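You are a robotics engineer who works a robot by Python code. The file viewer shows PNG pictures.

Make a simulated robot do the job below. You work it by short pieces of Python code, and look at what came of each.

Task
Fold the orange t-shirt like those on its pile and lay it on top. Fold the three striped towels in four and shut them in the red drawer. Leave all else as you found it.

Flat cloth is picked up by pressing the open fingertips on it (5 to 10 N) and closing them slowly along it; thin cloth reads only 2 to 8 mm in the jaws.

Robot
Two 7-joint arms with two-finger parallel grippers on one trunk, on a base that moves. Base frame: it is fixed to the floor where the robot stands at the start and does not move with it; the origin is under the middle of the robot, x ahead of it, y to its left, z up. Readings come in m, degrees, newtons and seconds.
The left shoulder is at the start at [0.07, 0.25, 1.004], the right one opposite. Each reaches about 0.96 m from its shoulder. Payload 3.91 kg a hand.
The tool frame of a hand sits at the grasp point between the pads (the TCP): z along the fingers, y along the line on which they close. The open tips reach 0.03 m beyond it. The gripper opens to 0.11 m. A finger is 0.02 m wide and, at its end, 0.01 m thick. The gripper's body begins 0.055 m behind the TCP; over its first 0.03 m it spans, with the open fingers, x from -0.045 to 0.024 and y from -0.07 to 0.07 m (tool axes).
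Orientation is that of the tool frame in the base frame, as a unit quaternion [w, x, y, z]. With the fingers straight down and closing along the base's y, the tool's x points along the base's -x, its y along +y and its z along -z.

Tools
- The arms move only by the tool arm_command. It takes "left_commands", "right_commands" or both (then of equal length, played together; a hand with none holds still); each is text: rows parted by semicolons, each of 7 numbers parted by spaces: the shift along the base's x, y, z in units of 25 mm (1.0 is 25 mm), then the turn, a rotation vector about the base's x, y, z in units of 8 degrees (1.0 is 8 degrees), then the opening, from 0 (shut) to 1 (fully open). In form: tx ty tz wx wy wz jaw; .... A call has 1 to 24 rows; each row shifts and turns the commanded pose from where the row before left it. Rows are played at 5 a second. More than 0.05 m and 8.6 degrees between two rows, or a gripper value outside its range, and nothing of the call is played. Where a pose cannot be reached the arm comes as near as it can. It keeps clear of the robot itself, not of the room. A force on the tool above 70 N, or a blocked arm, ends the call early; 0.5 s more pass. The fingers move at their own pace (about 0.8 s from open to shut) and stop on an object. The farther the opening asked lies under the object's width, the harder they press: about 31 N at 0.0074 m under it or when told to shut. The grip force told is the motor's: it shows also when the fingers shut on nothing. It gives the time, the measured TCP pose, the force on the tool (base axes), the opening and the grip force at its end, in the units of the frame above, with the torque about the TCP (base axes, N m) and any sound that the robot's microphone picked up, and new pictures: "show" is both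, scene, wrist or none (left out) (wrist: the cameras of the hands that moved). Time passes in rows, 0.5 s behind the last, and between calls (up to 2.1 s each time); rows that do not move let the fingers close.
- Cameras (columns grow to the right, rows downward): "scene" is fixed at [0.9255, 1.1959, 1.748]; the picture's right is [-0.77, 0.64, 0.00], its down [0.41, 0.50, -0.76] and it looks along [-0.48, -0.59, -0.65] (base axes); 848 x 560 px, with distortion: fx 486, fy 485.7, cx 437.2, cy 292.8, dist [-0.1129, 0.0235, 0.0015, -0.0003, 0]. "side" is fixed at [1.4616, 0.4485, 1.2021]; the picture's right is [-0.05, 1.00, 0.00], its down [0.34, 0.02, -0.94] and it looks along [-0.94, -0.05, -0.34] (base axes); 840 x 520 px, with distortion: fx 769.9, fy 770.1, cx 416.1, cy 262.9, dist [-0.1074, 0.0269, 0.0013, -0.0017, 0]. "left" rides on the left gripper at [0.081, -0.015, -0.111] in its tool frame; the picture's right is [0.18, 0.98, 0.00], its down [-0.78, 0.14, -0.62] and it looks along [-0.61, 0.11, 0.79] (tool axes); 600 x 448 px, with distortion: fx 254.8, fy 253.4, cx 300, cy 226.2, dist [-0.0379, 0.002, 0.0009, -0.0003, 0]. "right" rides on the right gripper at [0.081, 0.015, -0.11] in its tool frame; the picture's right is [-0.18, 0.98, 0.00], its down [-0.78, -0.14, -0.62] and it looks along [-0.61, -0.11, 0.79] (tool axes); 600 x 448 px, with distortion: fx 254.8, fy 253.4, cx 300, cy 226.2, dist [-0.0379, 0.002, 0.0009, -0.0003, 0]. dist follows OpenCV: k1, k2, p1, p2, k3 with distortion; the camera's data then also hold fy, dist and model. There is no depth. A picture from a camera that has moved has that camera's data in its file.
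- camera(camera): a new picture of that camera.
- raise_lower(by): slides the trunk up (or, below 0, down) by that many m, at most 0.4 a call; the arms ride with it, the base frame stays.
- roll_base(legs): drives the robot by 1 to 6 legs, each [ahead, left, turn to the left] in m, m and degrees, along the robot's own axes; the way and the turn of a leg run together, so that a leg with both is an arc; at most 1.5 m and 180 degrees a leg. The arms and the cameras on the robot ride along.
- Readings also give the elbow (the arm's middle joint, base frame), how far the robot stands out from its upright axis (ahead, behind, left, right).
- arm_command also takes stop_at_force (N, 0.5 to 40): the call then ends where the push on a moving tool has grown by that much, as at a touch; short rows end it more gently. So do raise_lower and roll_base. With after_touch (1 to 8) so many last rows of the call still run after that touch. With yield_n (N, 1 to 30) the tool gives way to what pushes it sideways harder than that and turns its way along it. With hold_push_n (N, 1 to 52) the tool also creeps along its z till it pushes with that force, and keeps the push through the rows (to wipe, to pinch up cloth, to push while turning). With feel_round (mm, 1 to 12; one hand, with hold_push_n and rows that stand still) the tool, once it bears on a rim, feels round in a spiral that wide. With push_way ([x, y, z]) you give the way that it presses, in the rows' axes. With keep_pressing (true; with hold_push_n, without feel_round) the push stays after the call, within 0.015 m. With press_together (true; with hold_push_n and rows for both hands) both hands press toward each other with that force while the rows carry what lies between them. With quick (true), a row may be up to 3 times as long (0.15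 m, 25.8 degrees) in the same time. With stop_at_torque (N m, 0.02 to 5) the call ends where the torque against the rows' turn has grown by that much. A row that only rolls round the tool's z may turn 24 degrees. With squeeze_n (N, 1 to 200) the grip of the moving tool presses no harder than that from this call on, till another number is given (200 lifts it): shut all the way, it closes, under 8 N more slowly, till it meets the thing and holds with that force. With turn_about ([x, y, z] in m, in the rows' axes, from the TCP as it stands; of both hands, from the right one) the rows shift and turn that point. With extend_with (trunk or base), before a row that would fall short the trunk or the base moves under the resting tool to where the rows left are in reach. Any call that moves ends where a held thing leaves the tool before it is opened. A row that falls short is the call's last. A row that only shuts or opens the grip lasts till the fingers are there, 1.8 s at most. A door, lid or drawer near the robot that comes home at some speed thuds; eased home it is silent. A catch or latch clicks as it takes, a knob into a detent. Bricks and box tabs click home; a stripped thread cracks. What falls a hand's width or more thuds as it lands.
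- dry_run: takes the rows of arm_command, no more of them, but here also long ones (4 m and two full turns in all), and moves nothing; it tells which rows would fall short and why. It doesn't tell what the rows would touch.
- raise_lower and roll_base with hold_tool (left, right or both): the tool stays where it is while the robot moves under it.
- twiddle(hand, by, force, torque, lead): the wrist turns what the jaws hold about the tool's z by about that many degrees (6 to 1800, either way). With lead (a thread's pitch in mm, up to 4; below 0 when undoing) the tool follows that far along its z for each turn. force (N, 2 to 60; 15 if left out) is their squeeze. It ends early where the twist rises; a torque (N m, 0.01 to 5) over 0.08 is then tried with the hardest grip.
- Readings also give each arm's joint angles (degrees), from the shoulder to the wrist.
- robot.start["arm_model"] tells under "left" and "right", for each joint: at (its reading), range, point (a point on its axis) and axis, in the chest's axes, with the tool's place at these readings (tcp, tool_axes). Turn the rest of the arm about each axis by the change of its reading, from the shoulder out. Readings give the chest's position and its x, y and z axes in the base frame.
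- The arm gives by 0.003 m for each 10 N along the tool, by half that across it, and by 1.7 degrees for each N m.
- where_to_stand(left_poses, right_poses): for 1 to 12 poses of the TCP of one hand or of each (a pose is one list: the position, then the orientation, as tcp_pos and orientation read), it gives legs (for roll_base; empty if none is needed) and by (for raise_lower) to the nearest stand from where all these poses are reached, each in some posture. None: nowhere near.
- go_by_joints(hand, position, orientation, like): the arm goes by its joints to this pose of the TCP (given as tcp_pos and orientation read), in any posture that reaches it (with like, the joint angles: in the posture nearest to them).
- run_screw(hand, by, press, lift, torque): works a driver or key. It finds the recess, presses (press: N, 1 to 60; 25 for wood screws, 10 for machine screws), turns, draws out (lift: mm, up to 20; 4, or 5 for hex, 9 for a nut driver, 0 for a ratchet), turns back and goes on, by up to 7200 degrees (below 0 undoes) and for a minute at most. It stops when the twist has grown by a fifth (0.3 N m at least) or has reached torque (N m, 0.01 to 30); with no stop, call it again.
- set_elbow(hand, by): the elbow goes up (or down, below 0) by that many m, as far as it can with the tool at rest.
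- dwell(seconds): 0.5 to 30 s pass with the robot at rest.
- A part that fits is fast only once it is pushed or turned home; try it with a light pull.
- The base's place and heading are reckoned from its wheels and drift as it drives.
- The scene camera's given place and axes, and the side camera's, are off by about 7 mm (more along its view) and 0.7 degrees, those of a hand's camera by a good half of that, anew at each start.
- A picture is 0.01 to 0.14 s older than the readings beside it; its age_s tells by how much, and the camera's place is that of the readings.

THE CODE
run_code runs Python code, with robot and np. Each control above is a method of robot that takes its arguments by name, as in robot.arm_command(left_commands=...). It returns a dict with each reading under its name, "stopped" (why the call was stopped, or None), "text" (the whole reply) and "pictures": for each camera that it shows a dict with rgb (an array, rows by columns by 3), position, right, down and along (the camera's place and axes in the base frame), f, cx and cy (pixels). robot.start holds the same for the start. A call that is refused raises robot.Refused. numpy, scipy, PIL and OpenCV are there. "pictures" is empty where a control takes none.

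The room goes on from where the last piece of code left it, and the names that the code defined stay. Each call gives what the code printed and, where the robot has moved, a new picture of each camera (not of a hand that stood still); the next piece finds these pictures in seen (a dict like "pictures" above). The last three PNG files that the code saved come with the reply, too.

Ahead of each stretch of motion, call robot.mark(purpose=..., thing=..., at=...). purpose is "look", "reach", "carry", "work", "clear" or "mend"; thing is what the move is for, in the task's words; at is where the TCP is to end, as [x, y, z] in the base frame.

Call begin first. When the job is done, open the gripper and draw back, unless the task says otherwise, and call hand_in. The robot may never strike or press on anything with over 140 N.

Request:
begin()

```text
The code runs in /workdir/runs/start0.
clock: 0.0
left_tcp_pos: [0.3992, 0.3013, 0.8632]
left_orientation: [-0.003, -0.001, 1.0, 0.001]
left_contact_force: [0.0, 0.0, 0.0]
left_moment: [0.0, 0.0, 0.0]
left_opening: 0.11
left_gripper_force: 0.0
left_joint angles: [-27.9, 124.8, 26.9, 134.7, 109.2, -65.5, 56.9]
left_elbow: [0.196, 0.5729, 1.204]
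right_tcp_pos: [0.4984, -0.0027, 0.9037]
right_orientation: [0.0, -0.003, 1.0, -0.002]
right_contact_force: [0.0, 0.0, 0.0]
right_moment: [0.0, 0.0, 0.0]
right_opening: 0.11
right_gripper_force: 0.2
right_joint angles: [91.8, 19.3, -78.2, 105.3, -85.2, 101.6, -93.7]
right_elbow: [0.4539, -0.3641, 1.0199]
trunk travel left (down, up): [-0.439, 0.501]
robot x, y, heading: [-0.0001, -0.0022, -0.2]
stands out: [0.55, 0.29, 0.66, 0.43]
chest position: [0.0035, 0.0009, 1.0035]
chest axes: [[1.0, 0.0, -0.0034], [0.0, 1.0, -0.0011], [0.0034, 0.0011, 1.0]]
at 0 s; pictures: scene, right, left, side
```

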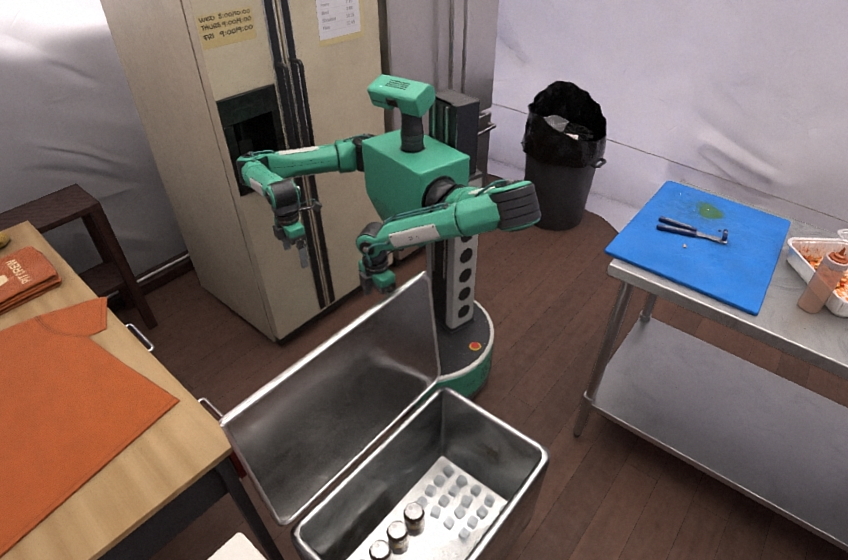

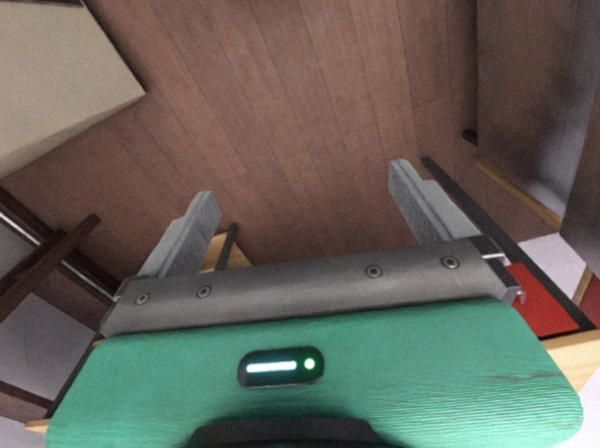

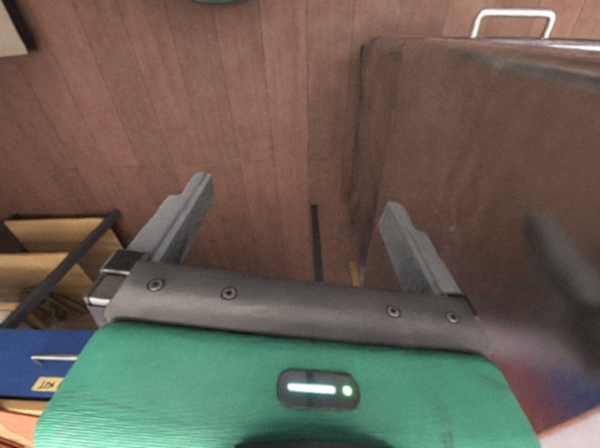

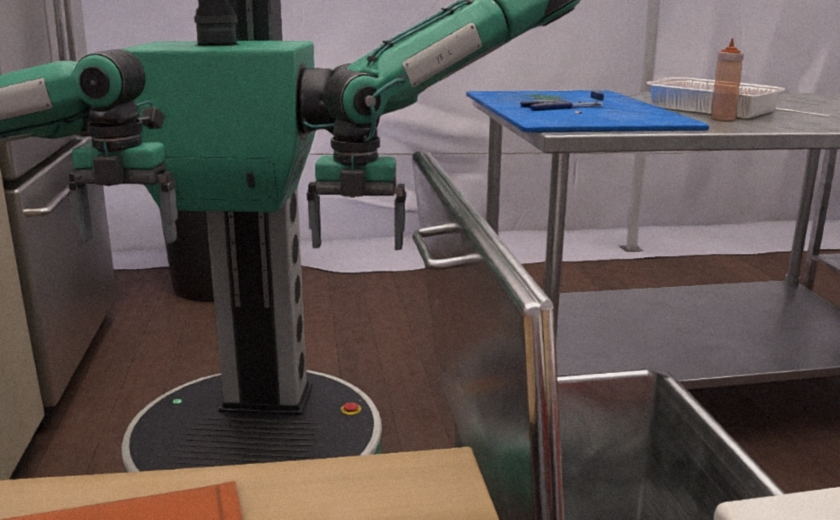

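```python
import numpy as np, cv2, os
from PIL import Image
print(os.getcwd())
S=robot.start
for k,v in S.items():
    if k not in('pictures','text'): print(k, v)
for n,p in S['pictures'].items():
    print(n,{k:v for k,v in p.items() if k!='rgb'})
    Image.fromarray(p['rgb']).save(f'start_{n}.png')
print([m for m in dir(robot) if not m.startswith('_')])
im=Image.fromarray(S['pictures']['scene']['rgb'])
im.crop((0,180,330,560)).resize((990,1140),Image.LANCZOS).save('c1.png')
```

```text
/workdir/runs/start0
stopped None
clock 0.0
left_tcp_pos [0.3992, 0.3013, 0.8632]
left_orientation [-0.003, -0.001, 1.0, 0.001]
left_contact_force [0.0, 0.0, 0.0]
left_moment [0.0, 0.0, 0.0]
left_opening 0.11
left_gripper_force 0.0
left_joint angles [-27.9, 124.8, 26.9, 134.7, 109.2, -65.5, 56.9]
left_elbow [0.196, 0.5729, 1.204]
right_tcp_pos [0.4984, -0.0027, 0.9037]
right_orientation [0.0, -0.003, 1.0, -0.002]
right_contact_force [0.0, 0.0, 0.0]
right_moment [0.0, 0.0, 0.0]
right_opening 0.11
right_gripper_force 0.2
right_joint angles [91.8, 19.3, -78.2, 105.3, -85.2, 101.6, -93.7]
right_elbow [0.4539, -0.3641, 1.0199]
trunk travel left (down, up) [-0.439, 0.501]
robot x, y, heading [-0.0001, -0.0022, -0.2]
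stands out [0.55, 0.29, 0.66, 0.43]
chest position [0.0035, 0.0009, 1.0035]
chest axes [[1.0, 0.0, -0.0034], [0.0, 1.0, -0.0011], [0.0034, 0.0011, 1.0]]
arm_model {'left': {'at': [-27.86, 124.82, 26.88, 134.7, 109.15, -65.5, 56.93], 'range': [[-66.0, 170.0], [-23.0, 147.0], [-147.0, 147.0], [2.0, 144.0], [-164.0, 164.0], [-115.0, 115.0], [-172.0, 172.0]], 'point': [[0.0665, 0.1733, 0.0008], [0.0665, 0.2489, 0.0008], [0.0984, 0.3474, 0.0616], [0.1918, 0.5719, 0.2018], [0.268, 0.4899, 0.1584], [0.3932, 0.2985, 0.0534], [0.3932, 0.2987, -0.0016]], 'axis': [[0.0, -1.0, -0.0011], [0.8857, 0.0005, -0.4643], [-0.2651, -0.8204, -0.5066], [0.0605, 0.5102, -0.8579], [-0.4975, 0.7605, 0.4173], [-0.8373, -0.5468, -0.0018], [0.0001, -0.0033, 1.0]], 'slides': [False, False, False, False, False, False, False], 'tcp': [0.3932, 0.2992, -0.1366], 'tool_axes': [[-1.0, -0.0013, 0.0001], [-0.0013, 1.0, 0.0033], [-0.0001, 0.0033, -1.0]]}, 'right': {'at': [91.85, 19.27, -78.2, 105.27, -85.21, 101.63, -93.65], 'range': [[-66.0, 170.0], [-23.0, 147.0], [-147.0, 147.0], [2.0, 144.0], [-164.0, 164.0], [-115.0, 115.0], [-172.0, 172.0]], 'point': [[0.0665, -0.1755, 0.0004], [0.0665, -0.2511, 0.0003], [0.1797, -0.2907, 0.0043], [0.4502, -0.3647, 0.0179], [0.4767, -0.2504, 0.0435], [0.4908, -0.0043, 0.0939], [0.4912, -0.0044, 0.0389]], 'axis': [[0.0, -1.0, -0.0011], [0.0357, 0.0011, -0.9994], [0.9434, -0.3301, 0.0333], [-0.1023, -0.1941, 0.9756], [0.0559, 0.9781, 0.2004], [-0.9983, 0.0586, -0.0074], [0.0073, -0.0016, -1.0]], 'slides': [False, False, False, False, False, False, False], 'tcp': [0.4921, -0.0046, -0.0961], 'tool_axes': [[-1.0, -0.0051, -0.0073], [-0.0051, 1.0, -0.0016], [0.0073, -0.0016, -1.0]]}}
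scene {'position': array([0.9255, 1.1959, 1.748 ]), 'right': array([-0.7714,  0.6364,  0.    ]), 'down': array([ 0.4122,  0.4996, -0.7619]), 'along': array([-0.4849, -0.5877, -0.6477]), 'f': 486.0, 'cx': 437.2, 'cy': 292.8, 'fy': 485.7, 'dist': array([-0.1129,  0.0235,  0.0015, -0.0003,  0.    ]), 'model': 'radial', 'age_s': 0.03}
right {'position': array([0.4173, 0.0114, 1.0148]), 'right': array([ 0.1739,  0.9848, -0.0033]), 'down': array([ 0.7752, -0.1348,  0.6171]), 'along': array([ 0.6072, -0.1098, -0.7869]), 'f': 254.8, 'cx': 300.0, 'cy': 226.2, 'fy': 253.4, 'dist': array([-0.0379,  0.002 ,  0.0009, -0.0003,  0.    ]), 'model': 'radial', 'age_s': 0.051}
left {'position': array([0.3199, 0.2852, 0.9745]), 'right': array([-0.1785,  0.984 ,  0.0023]), 'down': array([0.7791, 0.1399, 0.611 ]), 'along': array([ 0.6009,  0.1109, -0.7916]), 'f': 254.8, 'cx': 300.0, 'cy': 226.2, 'fy': 253.4, 'dist': array([-0.0379,  0.002 ,  0.0009, -0.0003,  0.    ]), 'model': 'radial', 'age_s': 0.052}
side {'position': array([1.4616, 0.4485, 1.2021]), 'right': array([-0.0542,  0.9985,  0.    ]), 'down': array([ 0.339 ,  0.0184, -0.9406]), 'along': array([-0.9392, -0.051 , -0.3395]), 'f': 769.9, 'cx': 416.1, 'cy': 262.9, 'fy': 770.1, 'dist': array([-0.1074,  0.0269,  0.0013, -0.0017,  0.    ]), 'model': 'radial', 'age_s': 0.025}
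['Refused', 'start']
at 0 s; pictures: start_left.png, start_side.png, c1.png
```

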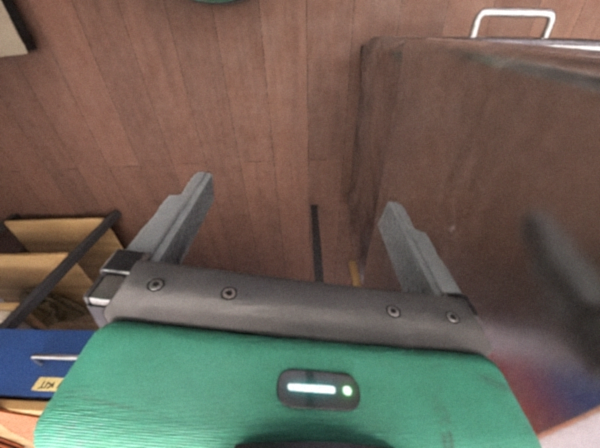

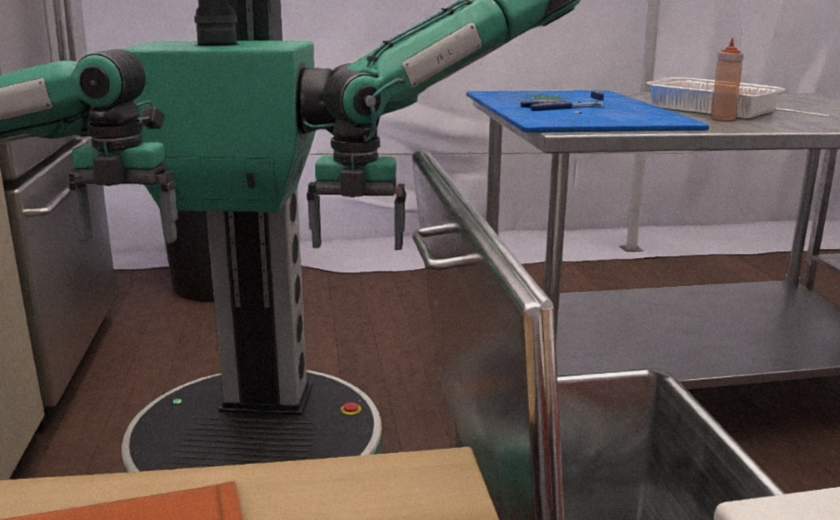

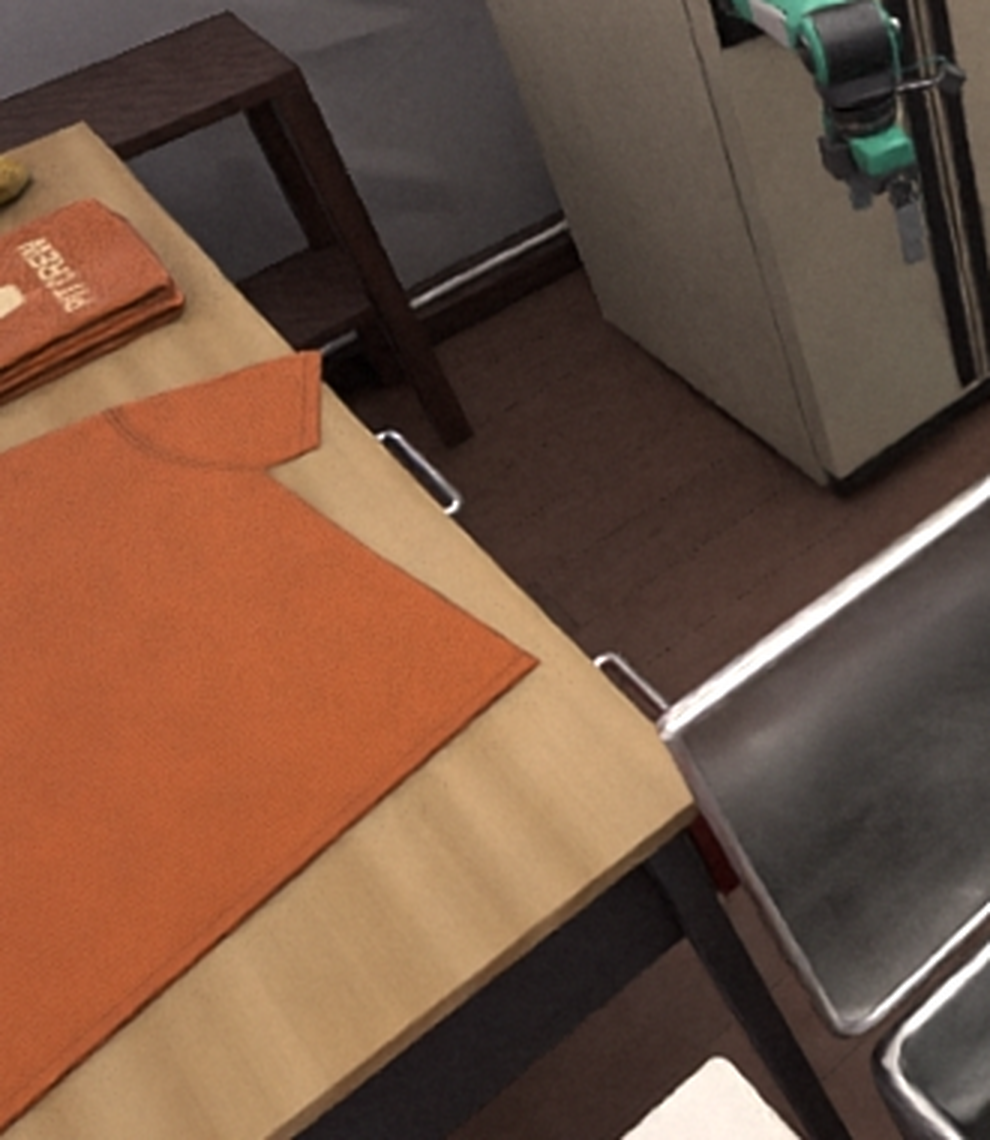

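```python
from scipy.spatial.transform import Rotation as Rot
def Kd(p):
    K=np.array([[p['f'],0,p['cx']],[0,p.get('fy',p['f']),p['cy']],[0,0,1.]]); return K,np.array(p['dist'],float)
def Rc(p): return np.stack([p['right'],p['down'],p['along']],1)
def ray(p,uv):
    K,d=Kd(p)
    n=cv2.undistortPointsIter(np.array(uv,float).reshape(-1,1,2),K,d,None,None,(cv2.TERM_CRITERIA_COUNT|cv2.TERM_CRITERIA_EPS,50,1e-9)).reshape(-1,2)
    v=np.c_[n,np.ones(len(n))]@Rc(p).T
    v/=np.linalg.norm(v,axis=1)[:,None]
    return v[0] if np.ndim(uv)==1 else v
def onz(p,uv,z):
    v=ray(p,uv); o=np.array(p['position'])
    if v.ndim==1: return o+v*(z-o[2])/v[2]
    return o+v*((z-o[2])/v[:,2])[:,None]
def proj(p,X):
    K,d=Kd(p); X=np.array(X,float); c=(X.reshape(-1,3)-p['position'])@Rc(p)
    x=c[:,0]/c[:,2]; y=c[:,1]/c[:,2]; r2=x*x+y*y
    f=1+d[0]*r2+d[1]*r2*r2+d[4]*r2**3
    xd=x*f+2*d[2]*x*y+d[3]*(r2+2*x*x); yd=y*f+d[2]*(r2+2*y*y)+2*d[3]*x*y
    uv=np.c_[K[0,0]*xd+K[0,2],K[1,1]*yd+K[1,2]]
    uv[(c[:,2]<=0.01)|(r2>4.5)]=-1e4
    return uv[0] if X.ndim==1 else uv
def tri(*obs):
    A=np.zeros((3,3));b=np.zeros(3);L=[]
    for p,uv in obs:
        v=ray(p,uv);o=np.array(p['position']);M=np.eye(3)-np.outer(v,v);A+=M;b+=M@o;L.append((M,o))
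    X=np.linalg.solve(A,b)
    return X,[round(float(np.linalg.norm(M@(X-o))),4) for M,o in L]
def crop(p,box,s,name,grid=None):
    im=Image.fromarray(p['rgb'] if isinstance(p,dict) else p).crop(box)
    im=im.resize((int(im.width*s),int(im.height*s)),Image.BICUBIC)
    if grid:
        a=np.array(im).copy()
        for u in range((box[0]//grid+1)*grid,box[2],grid):
            x=int((u+.5-box[0])*s); cv2.line(a,(x,0),(x,8),(0,255,255),1); cv2.putText(a,str(u),(x+2,20),0,.4,(0,255,255),1)
            for v in range((box[1]//grid+1)*grid,box[3],grid):
                y=int((v+.5-box[1])*s); cv2.drawMarker(a,(x,y),(0,255,255),cv2.MARKER_CROSS,5,1)
        for v in range((box[1]//grid+1)*grid,box[3],grid):
            y=int((v+.5-box[1])*s); cv2.line(a,(0,y),(8,y),(0,255,255),1); cv2.putText(a,str(v),(10,y+4),0,.4,(0,255,255),1)
        im=Image.fromarray(a)
    im.save(name)
np.set_printoptions(precision=4,suppress=True)
sc=S['pictures']['scene'];sd=S['pictures']['side'];L0=S['pictures']['left'];R0=S['pictures']['right']
print('table corner',tri((sc,(231,447)),(sd,(470,447))))
print('shirt corner',tri((sc,(179,400.5)),(sd,(235,482))))
print('lid top near robot',tri((sc,(424,272)),(sd,(420,153))))
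print('lid top far',tri((sc,(221,422)),(sd,(540,305))))
print('cooler rim',tri((sc,(546,455)),(sd,(660,372))))
crop(sc,(100,300,400,560),3.5,'c1.png',20)
crop(sd,(100,380,840,520),1.6,'c2.png',40)
```

```text
table corner (array([0.9094, 0.4696, 0.8329]), [0.0079, 0.0079])
shirt corner (array([0.9639, 0.2791, 0.8343]), [0.0013, 0.0013])
lid top near robot (array([0.3087, 0.3929, 0.9618]), [0.0016, 0.0016])
lid top far (array([0.9077, 0.5164, 0.9675]), [0.002, 0.002])
cooler rim (array([0.2305, 0.8267, 0.5514]), [0.01, 0.01])
at 0 s; pictures: c1.png, c2.png
```

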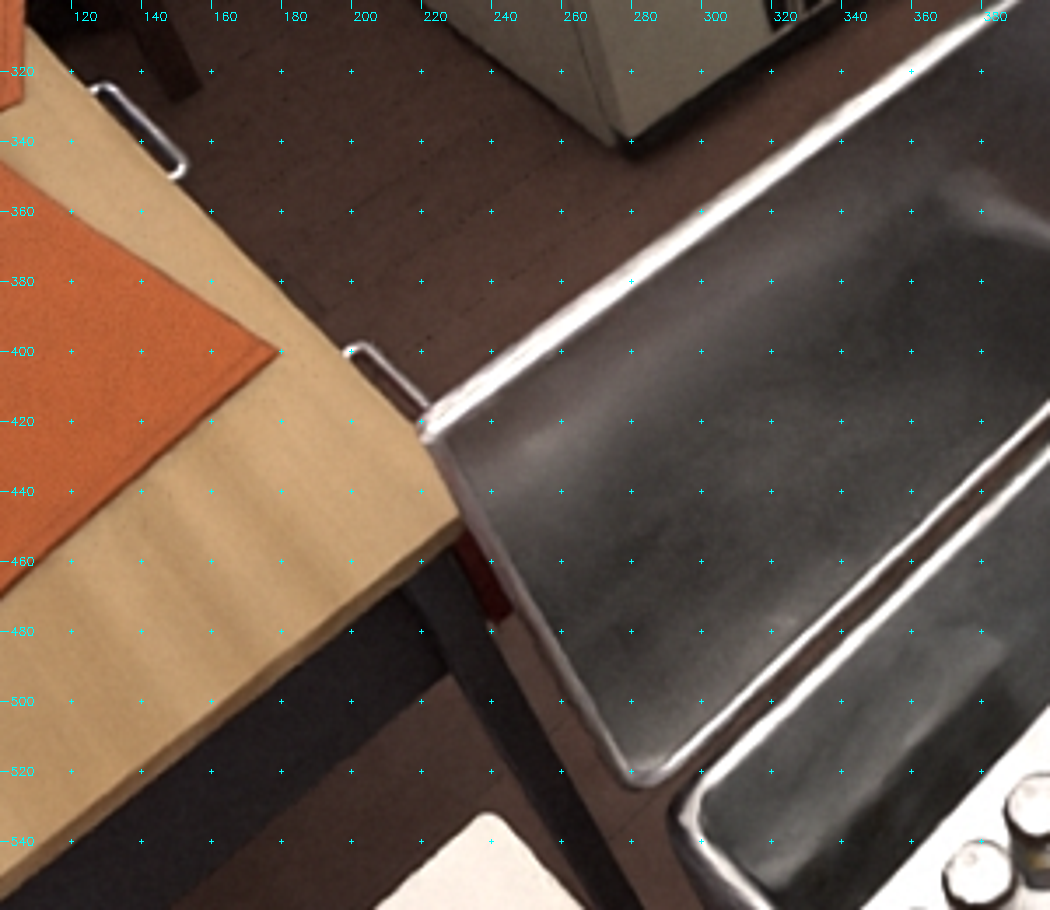

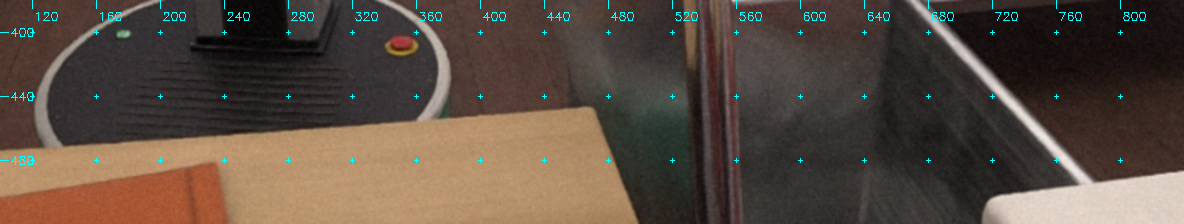

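```python
def ortho(p,z,xr,yr,res=0.002,grid=0.1,name=None,ret=False):
    # picture: up = +x, left = +y
    xs=np.arange(xr[1],xr[0],-res); ys=np.arange(yr[1],yr[0],-res)
    X,Y=np.meshgrid(xs,ys,indexing='ij')
    uv=proj(p,np.c_[X.ravel(),Y.ravel(),np.full(X.size,z)]).astype(np.float32)
    a=cv2.remap(p['rgb'],uv[:,0].reshape(X.shape),uv[:,1].reshape(X.shape),cv2.INTER_CUBIC,borderValue=0)
    if ret: return a
    a=drawgrid(a,xr,yr,res,grid)
    if name: Image.fromarray(a).save(name)
    return a
def drawgrid(a,xr,yr,res,grid):
    a=a.copy()
    if grid:
        gx=np.arange(np.ceil(xr[0]/grid)*grid,xr[1],grid); gy=np.arange(np.ceil(yr[0]/grid)*grid,yr[1],grid)
        for x in gx:
            r=int(round((xr[1]-x)/res)); cv2.putText(a,f'{x:.2f}',(2,r+4),0,.4,(0,255,255),1)
            for y in gy:
                c=int(round((yr[1]-y)/res)); cv2.drawMarker(a,(c,r),(0,255,255),cv2.MARKER_CROSS,7,1)
        for y in gy:
            c=int(round((yr[1]-y)/res)); cv2.putText(a,f'{y:.2f}',(c-16,12),0,.4,(0,255,255),1)
    return a
ortho(sc,0.833,(0.6,1.7),(-1.2,0.8),0.0018,0.1,'c1.png')
ortho(sc,0.0,(-1.2,1.7),(-1.8,1.5),0.003,0.2,'c2.png')
```

```text
at 0 s; pictures: c1.png, c2.png
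```

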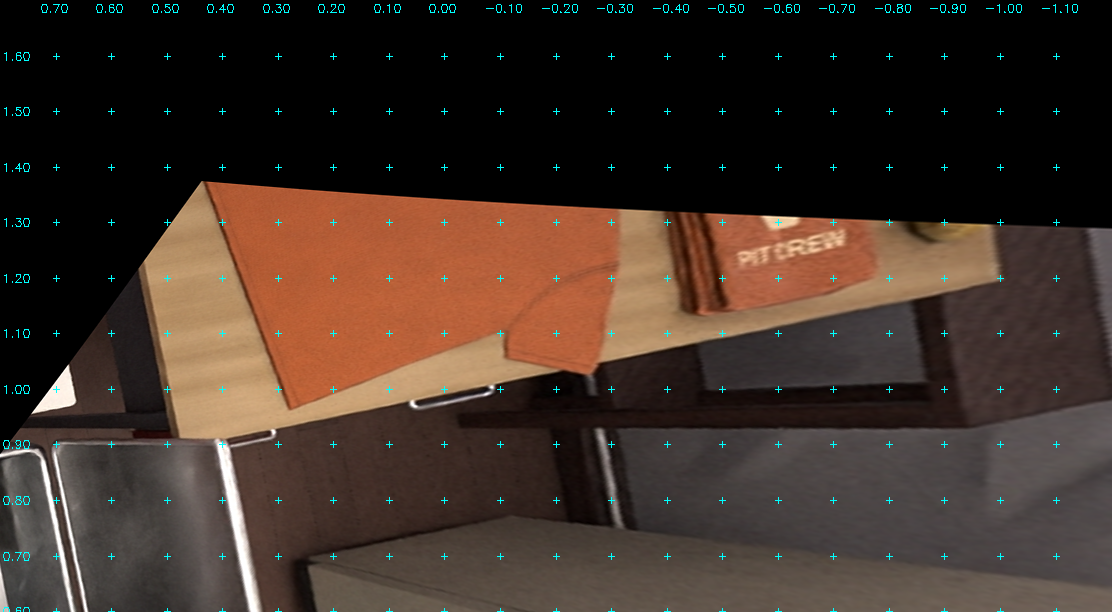

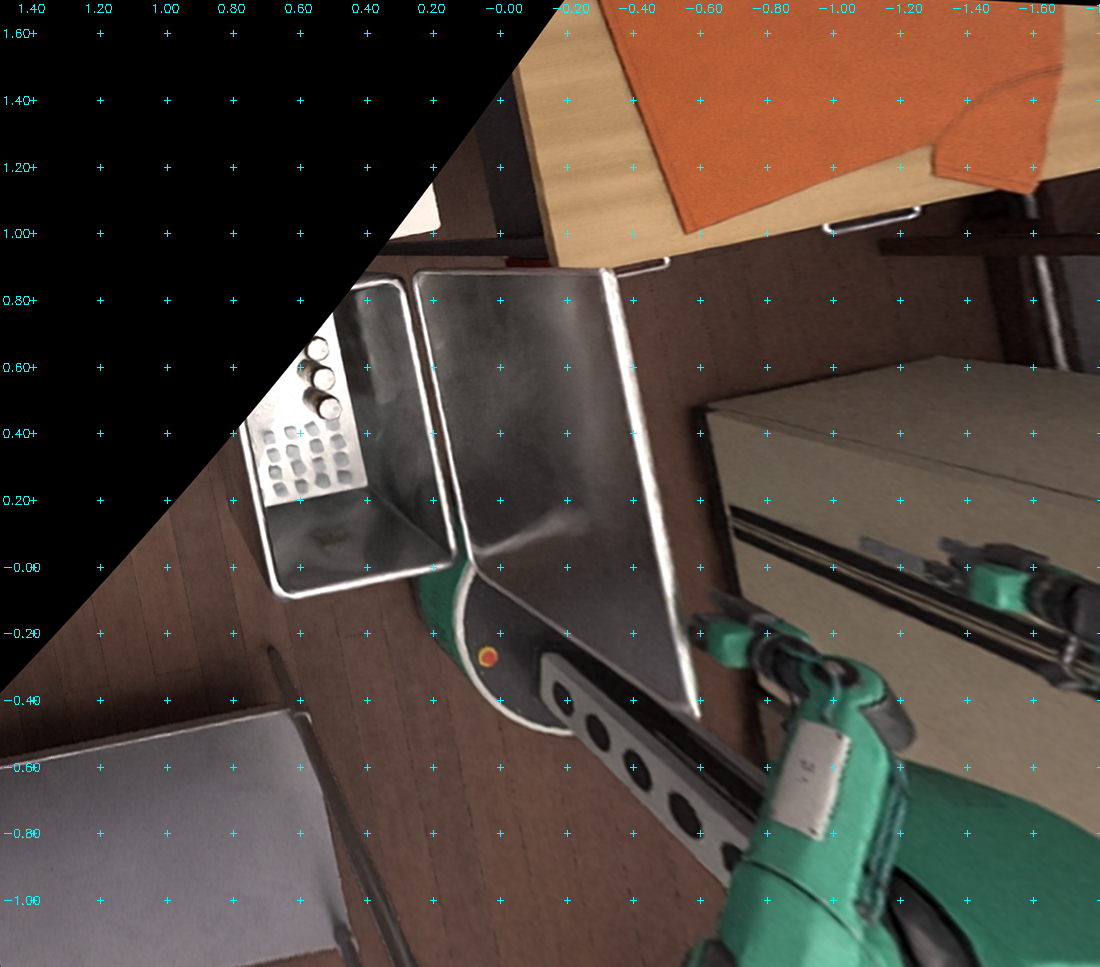

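```python
def up(p,s,name,box=None):
    a=p['rgb']
    if box: a=a[box[1]:box[3],box[0]:box[2]]
    a=a[::-1,::-1]
    Image.fromarray(a).resize((int(a.shape[1]*s),int(a.shape[0]*s)),Image.BICUBIC).save(name)
up(L0,2,'c1.png'); up(R0,2,'c2.png')
crop(sc,(0,180,130,340),7,'c3.png')
```

```text
at 0 s; pictures: c1.png, c2.png, c3.png
```

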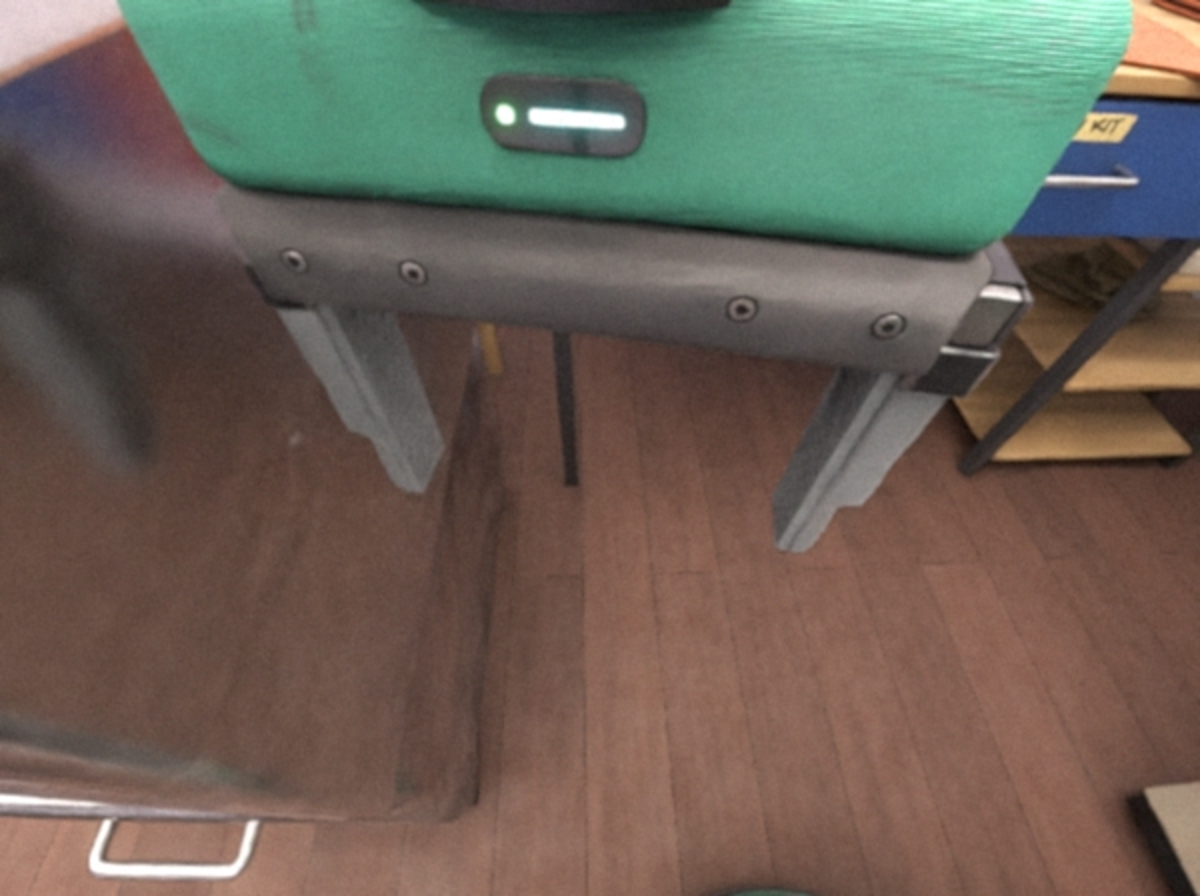

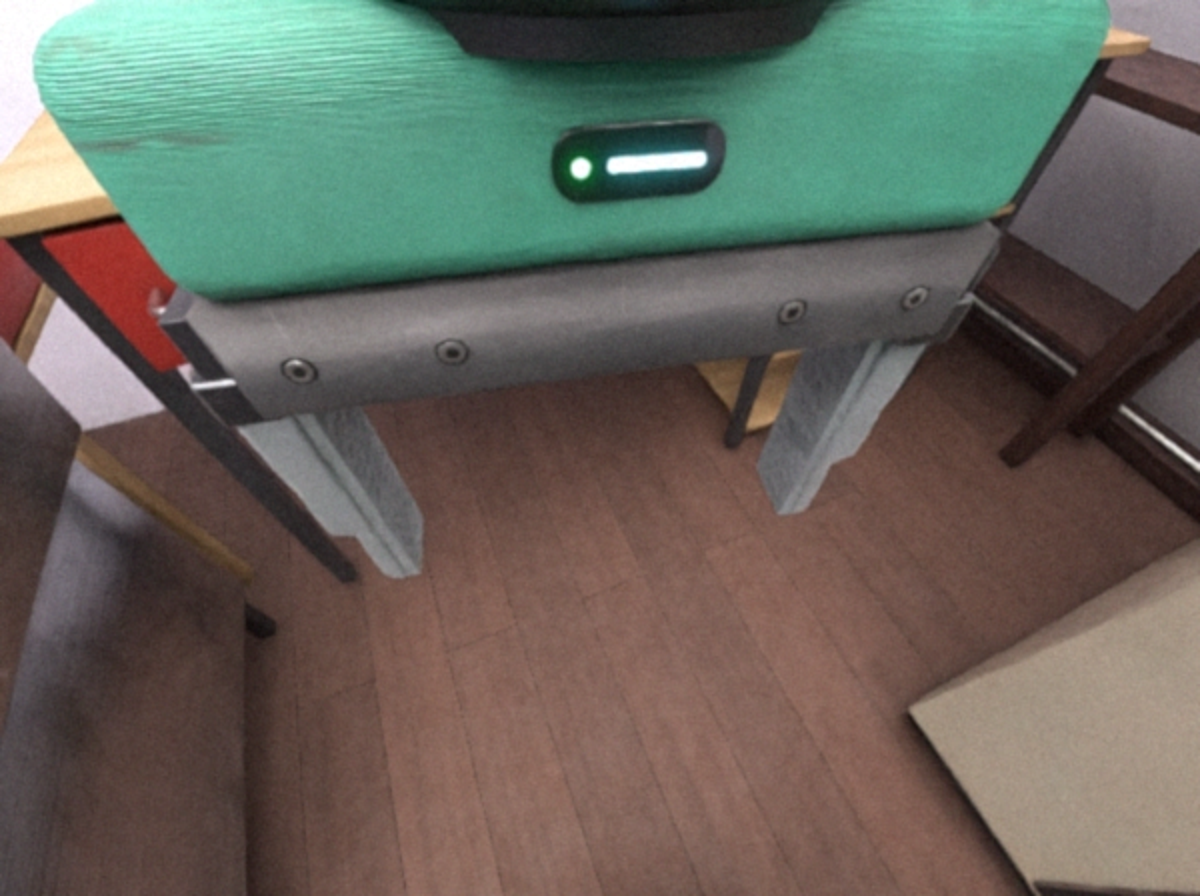

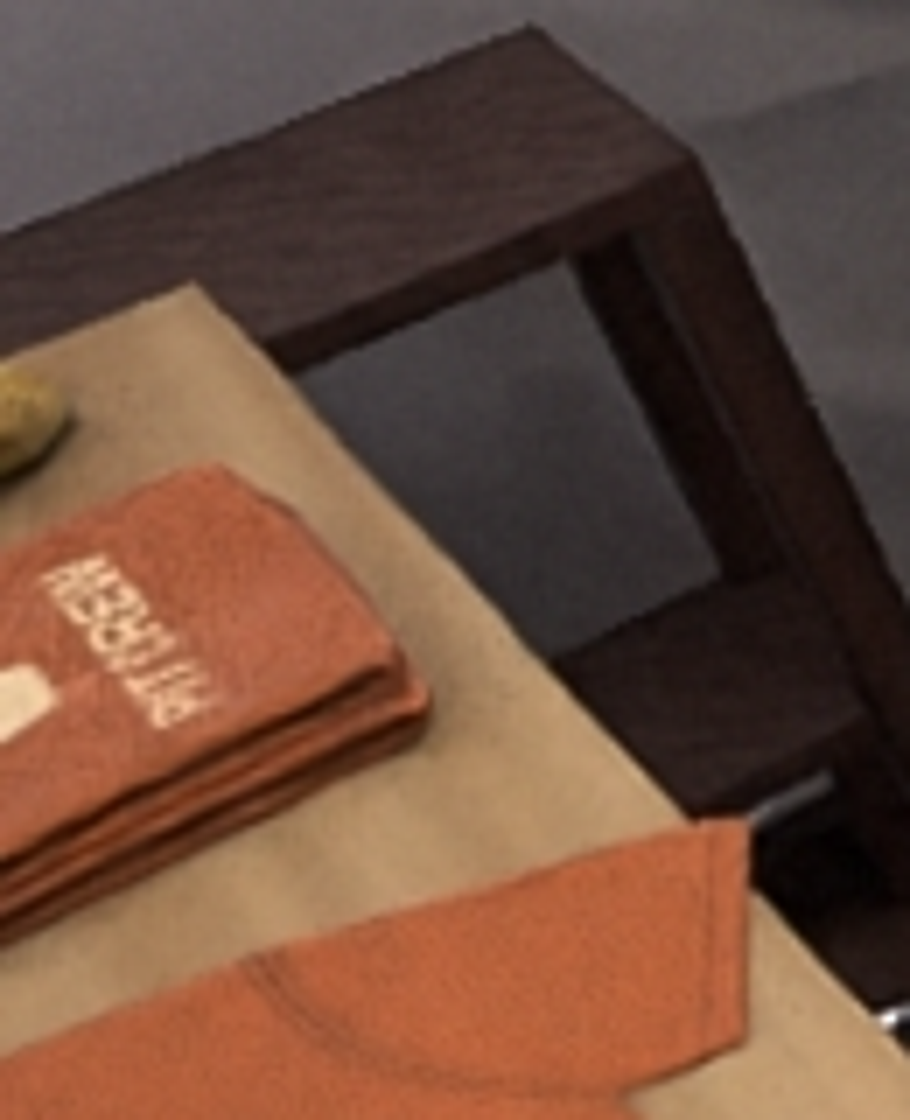

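```python
import pickle
ST={k:v for k,v in S.items() if k not in('pictures',)}
PICS={}
def upd(r):
    for k,v in r.items():
        if k!='pictures': ST[k]=v
    return r
def q2R(q): return Rot.from_quat([q[1],q[2],q[3],q[0]])
def R2q(R):
    q=R.as_quat(); return [float(q[3]),float(q[0]),float(q[1]),float(q[2])]
RD=Rot.from_rotvec([0,np.pi,0])
def ori(yaw,tilt=0,roll=0):
    # yaw about base z; tilt: fingers lean toward the hand's forward (away from its camera); roll: fingers lean toward the hand's left
    return Rot.from_euler('z',yaw,degrees=True)*Rot.from_euler('y',-tilt,degrees=True)*Rot.from_euler('x',roll,degrees=True)*RD
def pose(h): return np.array(ST[h+'_tcp_pos'],float),q2R(ST[h+'_orientation'])
JAW={'left':1.0,'right':1.0}
def seg(p0,R0,j0,p1,R1,j1,n):
    rv=(R1*R0.inv()).as_rotvec()
    return [(p0+(p1-p0)*k/n,Rot.from_rotvec(rv*k/n)*R0,j0+(j1-j0)*k/n) for k in range(1,n+1)]
def nrows(p0,R0,p1,R1,step,rstep):
    return max(1,int(np.ceil(np.linalg.norm(p1-p0)/step-1e-6)),int(np.ceil(np.degrees((R1*R0.inv()).magnitude())/rstep-1e-6)))
def torows(p,R,tr):
    out=[]
    for (p1,R1,j) in tr:
        d=(p1-p)/0.025; w=np.degrees((R1*R.inv()).as_rotvec())/8
        out.append(' '.join(f'{x:.4f}' for x in [*d,*w,min(1,max(0,j))])); p,R=p1,R1
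    return out
def plan(left=None,right=None,step=0.04,rstep=8.0,start=None):
    W={h:w for h,w in(('left',left),('right',right)) if w}
    cur={h:((*pose(h),JAW[h]) if not start else start[h]) for h in W}; tr={h:[] for h in W}
    for i in range(len(next(iter(W.values())))):
        tg={}
        for h in W:
            w=W[h][i]; c=cur[h]
            tg[h]=(c[0] if w[0] is None else np.array(w[0],float), c[1] if len(w)<2 or w[1] is None else w[1], c[2] if len(w)<3 or w[2] is None else w[2])
        n=max(nrows(cur[h][0],cur[h][1],tg[h][0],tg[h][1],step,rstep) for h in W)
        for h in W: tr[h]+=seg(*cur[h],*tg[h],n); cur[h]=tg[h]
    return tr
def brief(r,hs=('left','right')):
    s=f"t={r.get('clock')} stopped={r.get('stopped')}"
    for h in hs:
        if h+'_tcp_pos' in r: s+=f"\n  {h}: p={r[h+'_tcp_pos']} F={r[h+'_contact_force']} open={r[h+'_opening']} grip={r[h+'_gripper_force']} elbow={r[h+'_elbow']} q={r[h+'_joint angles']}"
    print(s)
def play(tr,quiet=False,**kw):
    rows={h:torows(*pose(h),tr[h]) for h in tr}
    N=len(next(iter(rows.values()))); nc=int(np.ceil(N/24)); per=int(np.ceil(N/nc))
    for i in range(0,N,per):
        r=upd(robot.arm_command(**{h+'_commands':'; '.join(rows[h][i:i+per]) for h in rows},**kw))
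        for h in tr: JAW[h]=tr[h][min(i+per,N)-1][2]
        if r['stopped']: print('STOP',r['stopped']); break
    if not quiet:
        brief(r,tuple(tr))
        for h in tr:
            p,R=pose(h); print('  err',h,(p-tr[h][-1][0]).round(4),round(np.degrees((R*tr[h][-1][1].inv()).magnitude()),1))
    return r
def dry(tr,start=None):
    rows={h:torows(*(pose(h) if not start else start[h][:2]),tr[h]) for h in tr}
    r=robot.dry_run(**{h+'_commands':'; '.join(rows[h]) for h in rows}); print(r['text']); return r
def go(left=None,right=None,step=0.04,rstep=8.0,**kw): return play(plan(left,right,step,rstep),**kw)
def snap(name,cams=('left','right')):
    for c in cams:
        PICS[name+'_'+c]=robot.camera(camera=c)['pictures'][c]
    pickle.dump(PICS,open('pics.pkl','wb'))
robot.mark(purpose='look',thing='the table with the t-shirt and the towels',at=[0.52,0.22,1.33])
r=upd(robot.raise_lower(by=0.35)); print(r['text'])
tr=plan(left=[([0.52,0.25,1.33],ori(11,25))],right=[([0.56,-0.12,1.33],ori(11,25))])
dry(tr)
```

```text
clock: 4.7
left_tcp_pos: [0.3998, 0.3012, 1.2124]
left_orientation: [-0.004, -0.001, 1.0, 0.0]
left_contact_force: [0.1, -0.3, -0.1]
left_moment: [0.03, 0.02, -0.01]
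left_opening: 0.11
left_gripper_force: 0.0
left_joint angles: [-27.7, 124.8, 26.8, 134.7, 109.3, -65.4, 56.8]
left_elbow: [0.196, 0.573, 1.5529]
right_tcp_pos: [0.4986, -0.0026, 1.2526]
right_orientation: [-0.001, -0.003, 1.0, -0.003]
right_contact_force: [0.1, 0.6, -0.3]
right_moment: [-0.07, 0.01, 0.0]
right_opening: 0.11
right_gripper_force: 0.1
right_joint angles: [91.9, 19.3, -78.3, 105.4, -85.1, 101.6, -93.5]
right_elbow: [0.4539, -0.3641, 1.3699]
trunk travel left (down, up): [-0.789, 0.151]
robot x, y, heading: [-0.0001, -0.0022, -0.2]
stands out: [0.55, 0.29, 0.66, 0.43]
chest position: [0.0047, 0.0014, 1.3526]
chest axes: [[1.0, 0.0, -0.0034], [0.0, 1.0, -0.0011], [0.0034, 0.0011, 1.0]]
every row is in reach
at 5 s; pictures: scene, right, left, side
```

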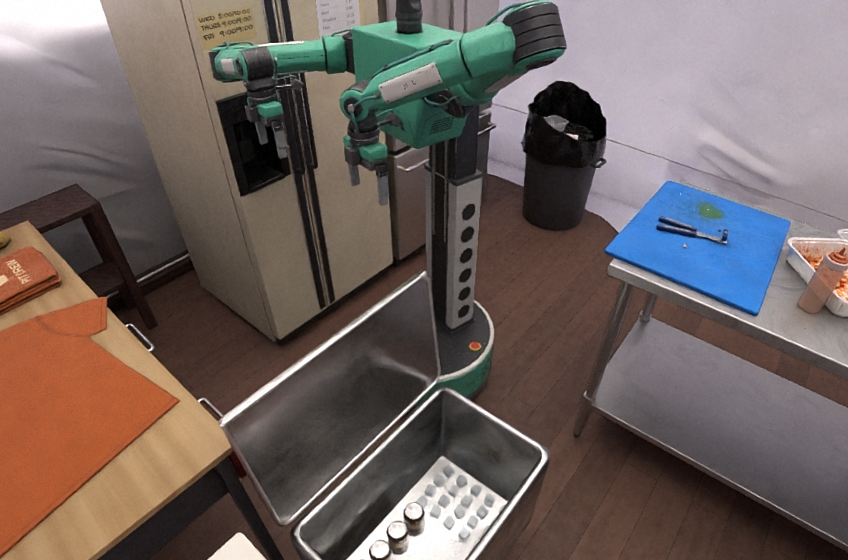

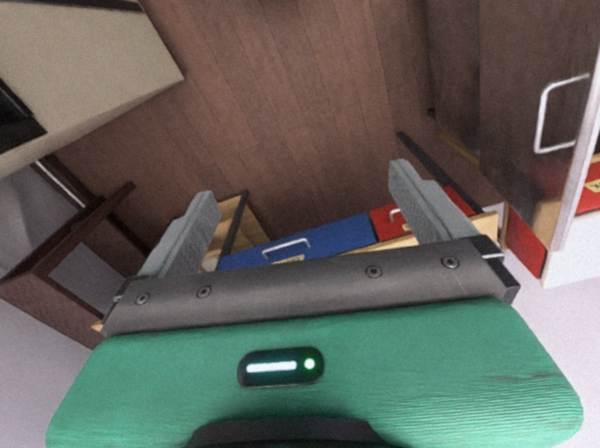

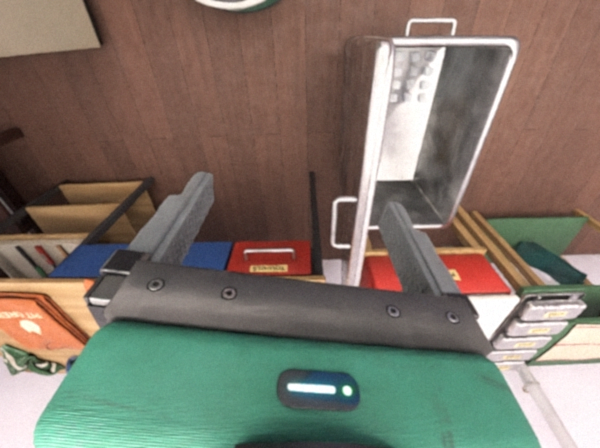

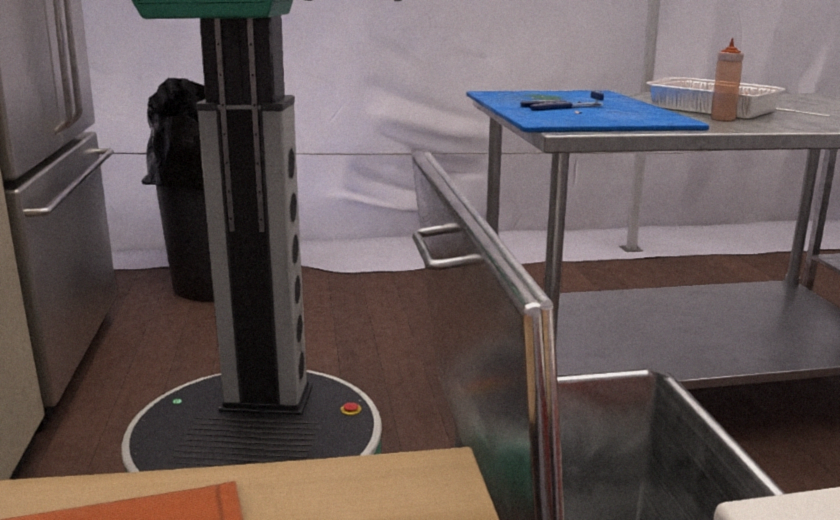

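```python
PICS['h0_left']=seen['left'];PICS['h0_right']=seen['right']
tr=plan(left=[([0.55,0.22,1.38],ori(11,28))],right=[([0.60,-0.12,1.38],ori(5,28))])
play(tr)
snap('h1')
up(PICS['h1_left'],2,'c1.png'); up(PICS['h1_right'],2,'c2.png'); up(PICS['h0_left'],2,'c3.png')
```

```text
t=7.0 stopped=None
  left: p=[0.5486, 0.2185, 1.3812] F=[-0.4, 1.7, -0.2] open=0.11 grip=0.1 elbow=[0.2479, 0.5022, 1.6091] q=[-32.6, 138.6, 52.4, 117.2, 100.8, -70.6, 76.3]
  right: p=[0.599, -0.1217, 1.3814] F=[0.1, 0.5, 0.1] open=0.11 grip=0.0 elbow=[0.3949, -0.4661, 1.4419] q=[104.4, 35.5, -77.4, 106.8, -98.6, 95.3, -114.9]
  err left [-0.0014 -0.0015  0.0012] 0.2
  err right [-0.001  -0.0017  0.0014] 0.1
at 7 s; pictures: scene, right, left, side, c1.png, c2.png, c3.png
```

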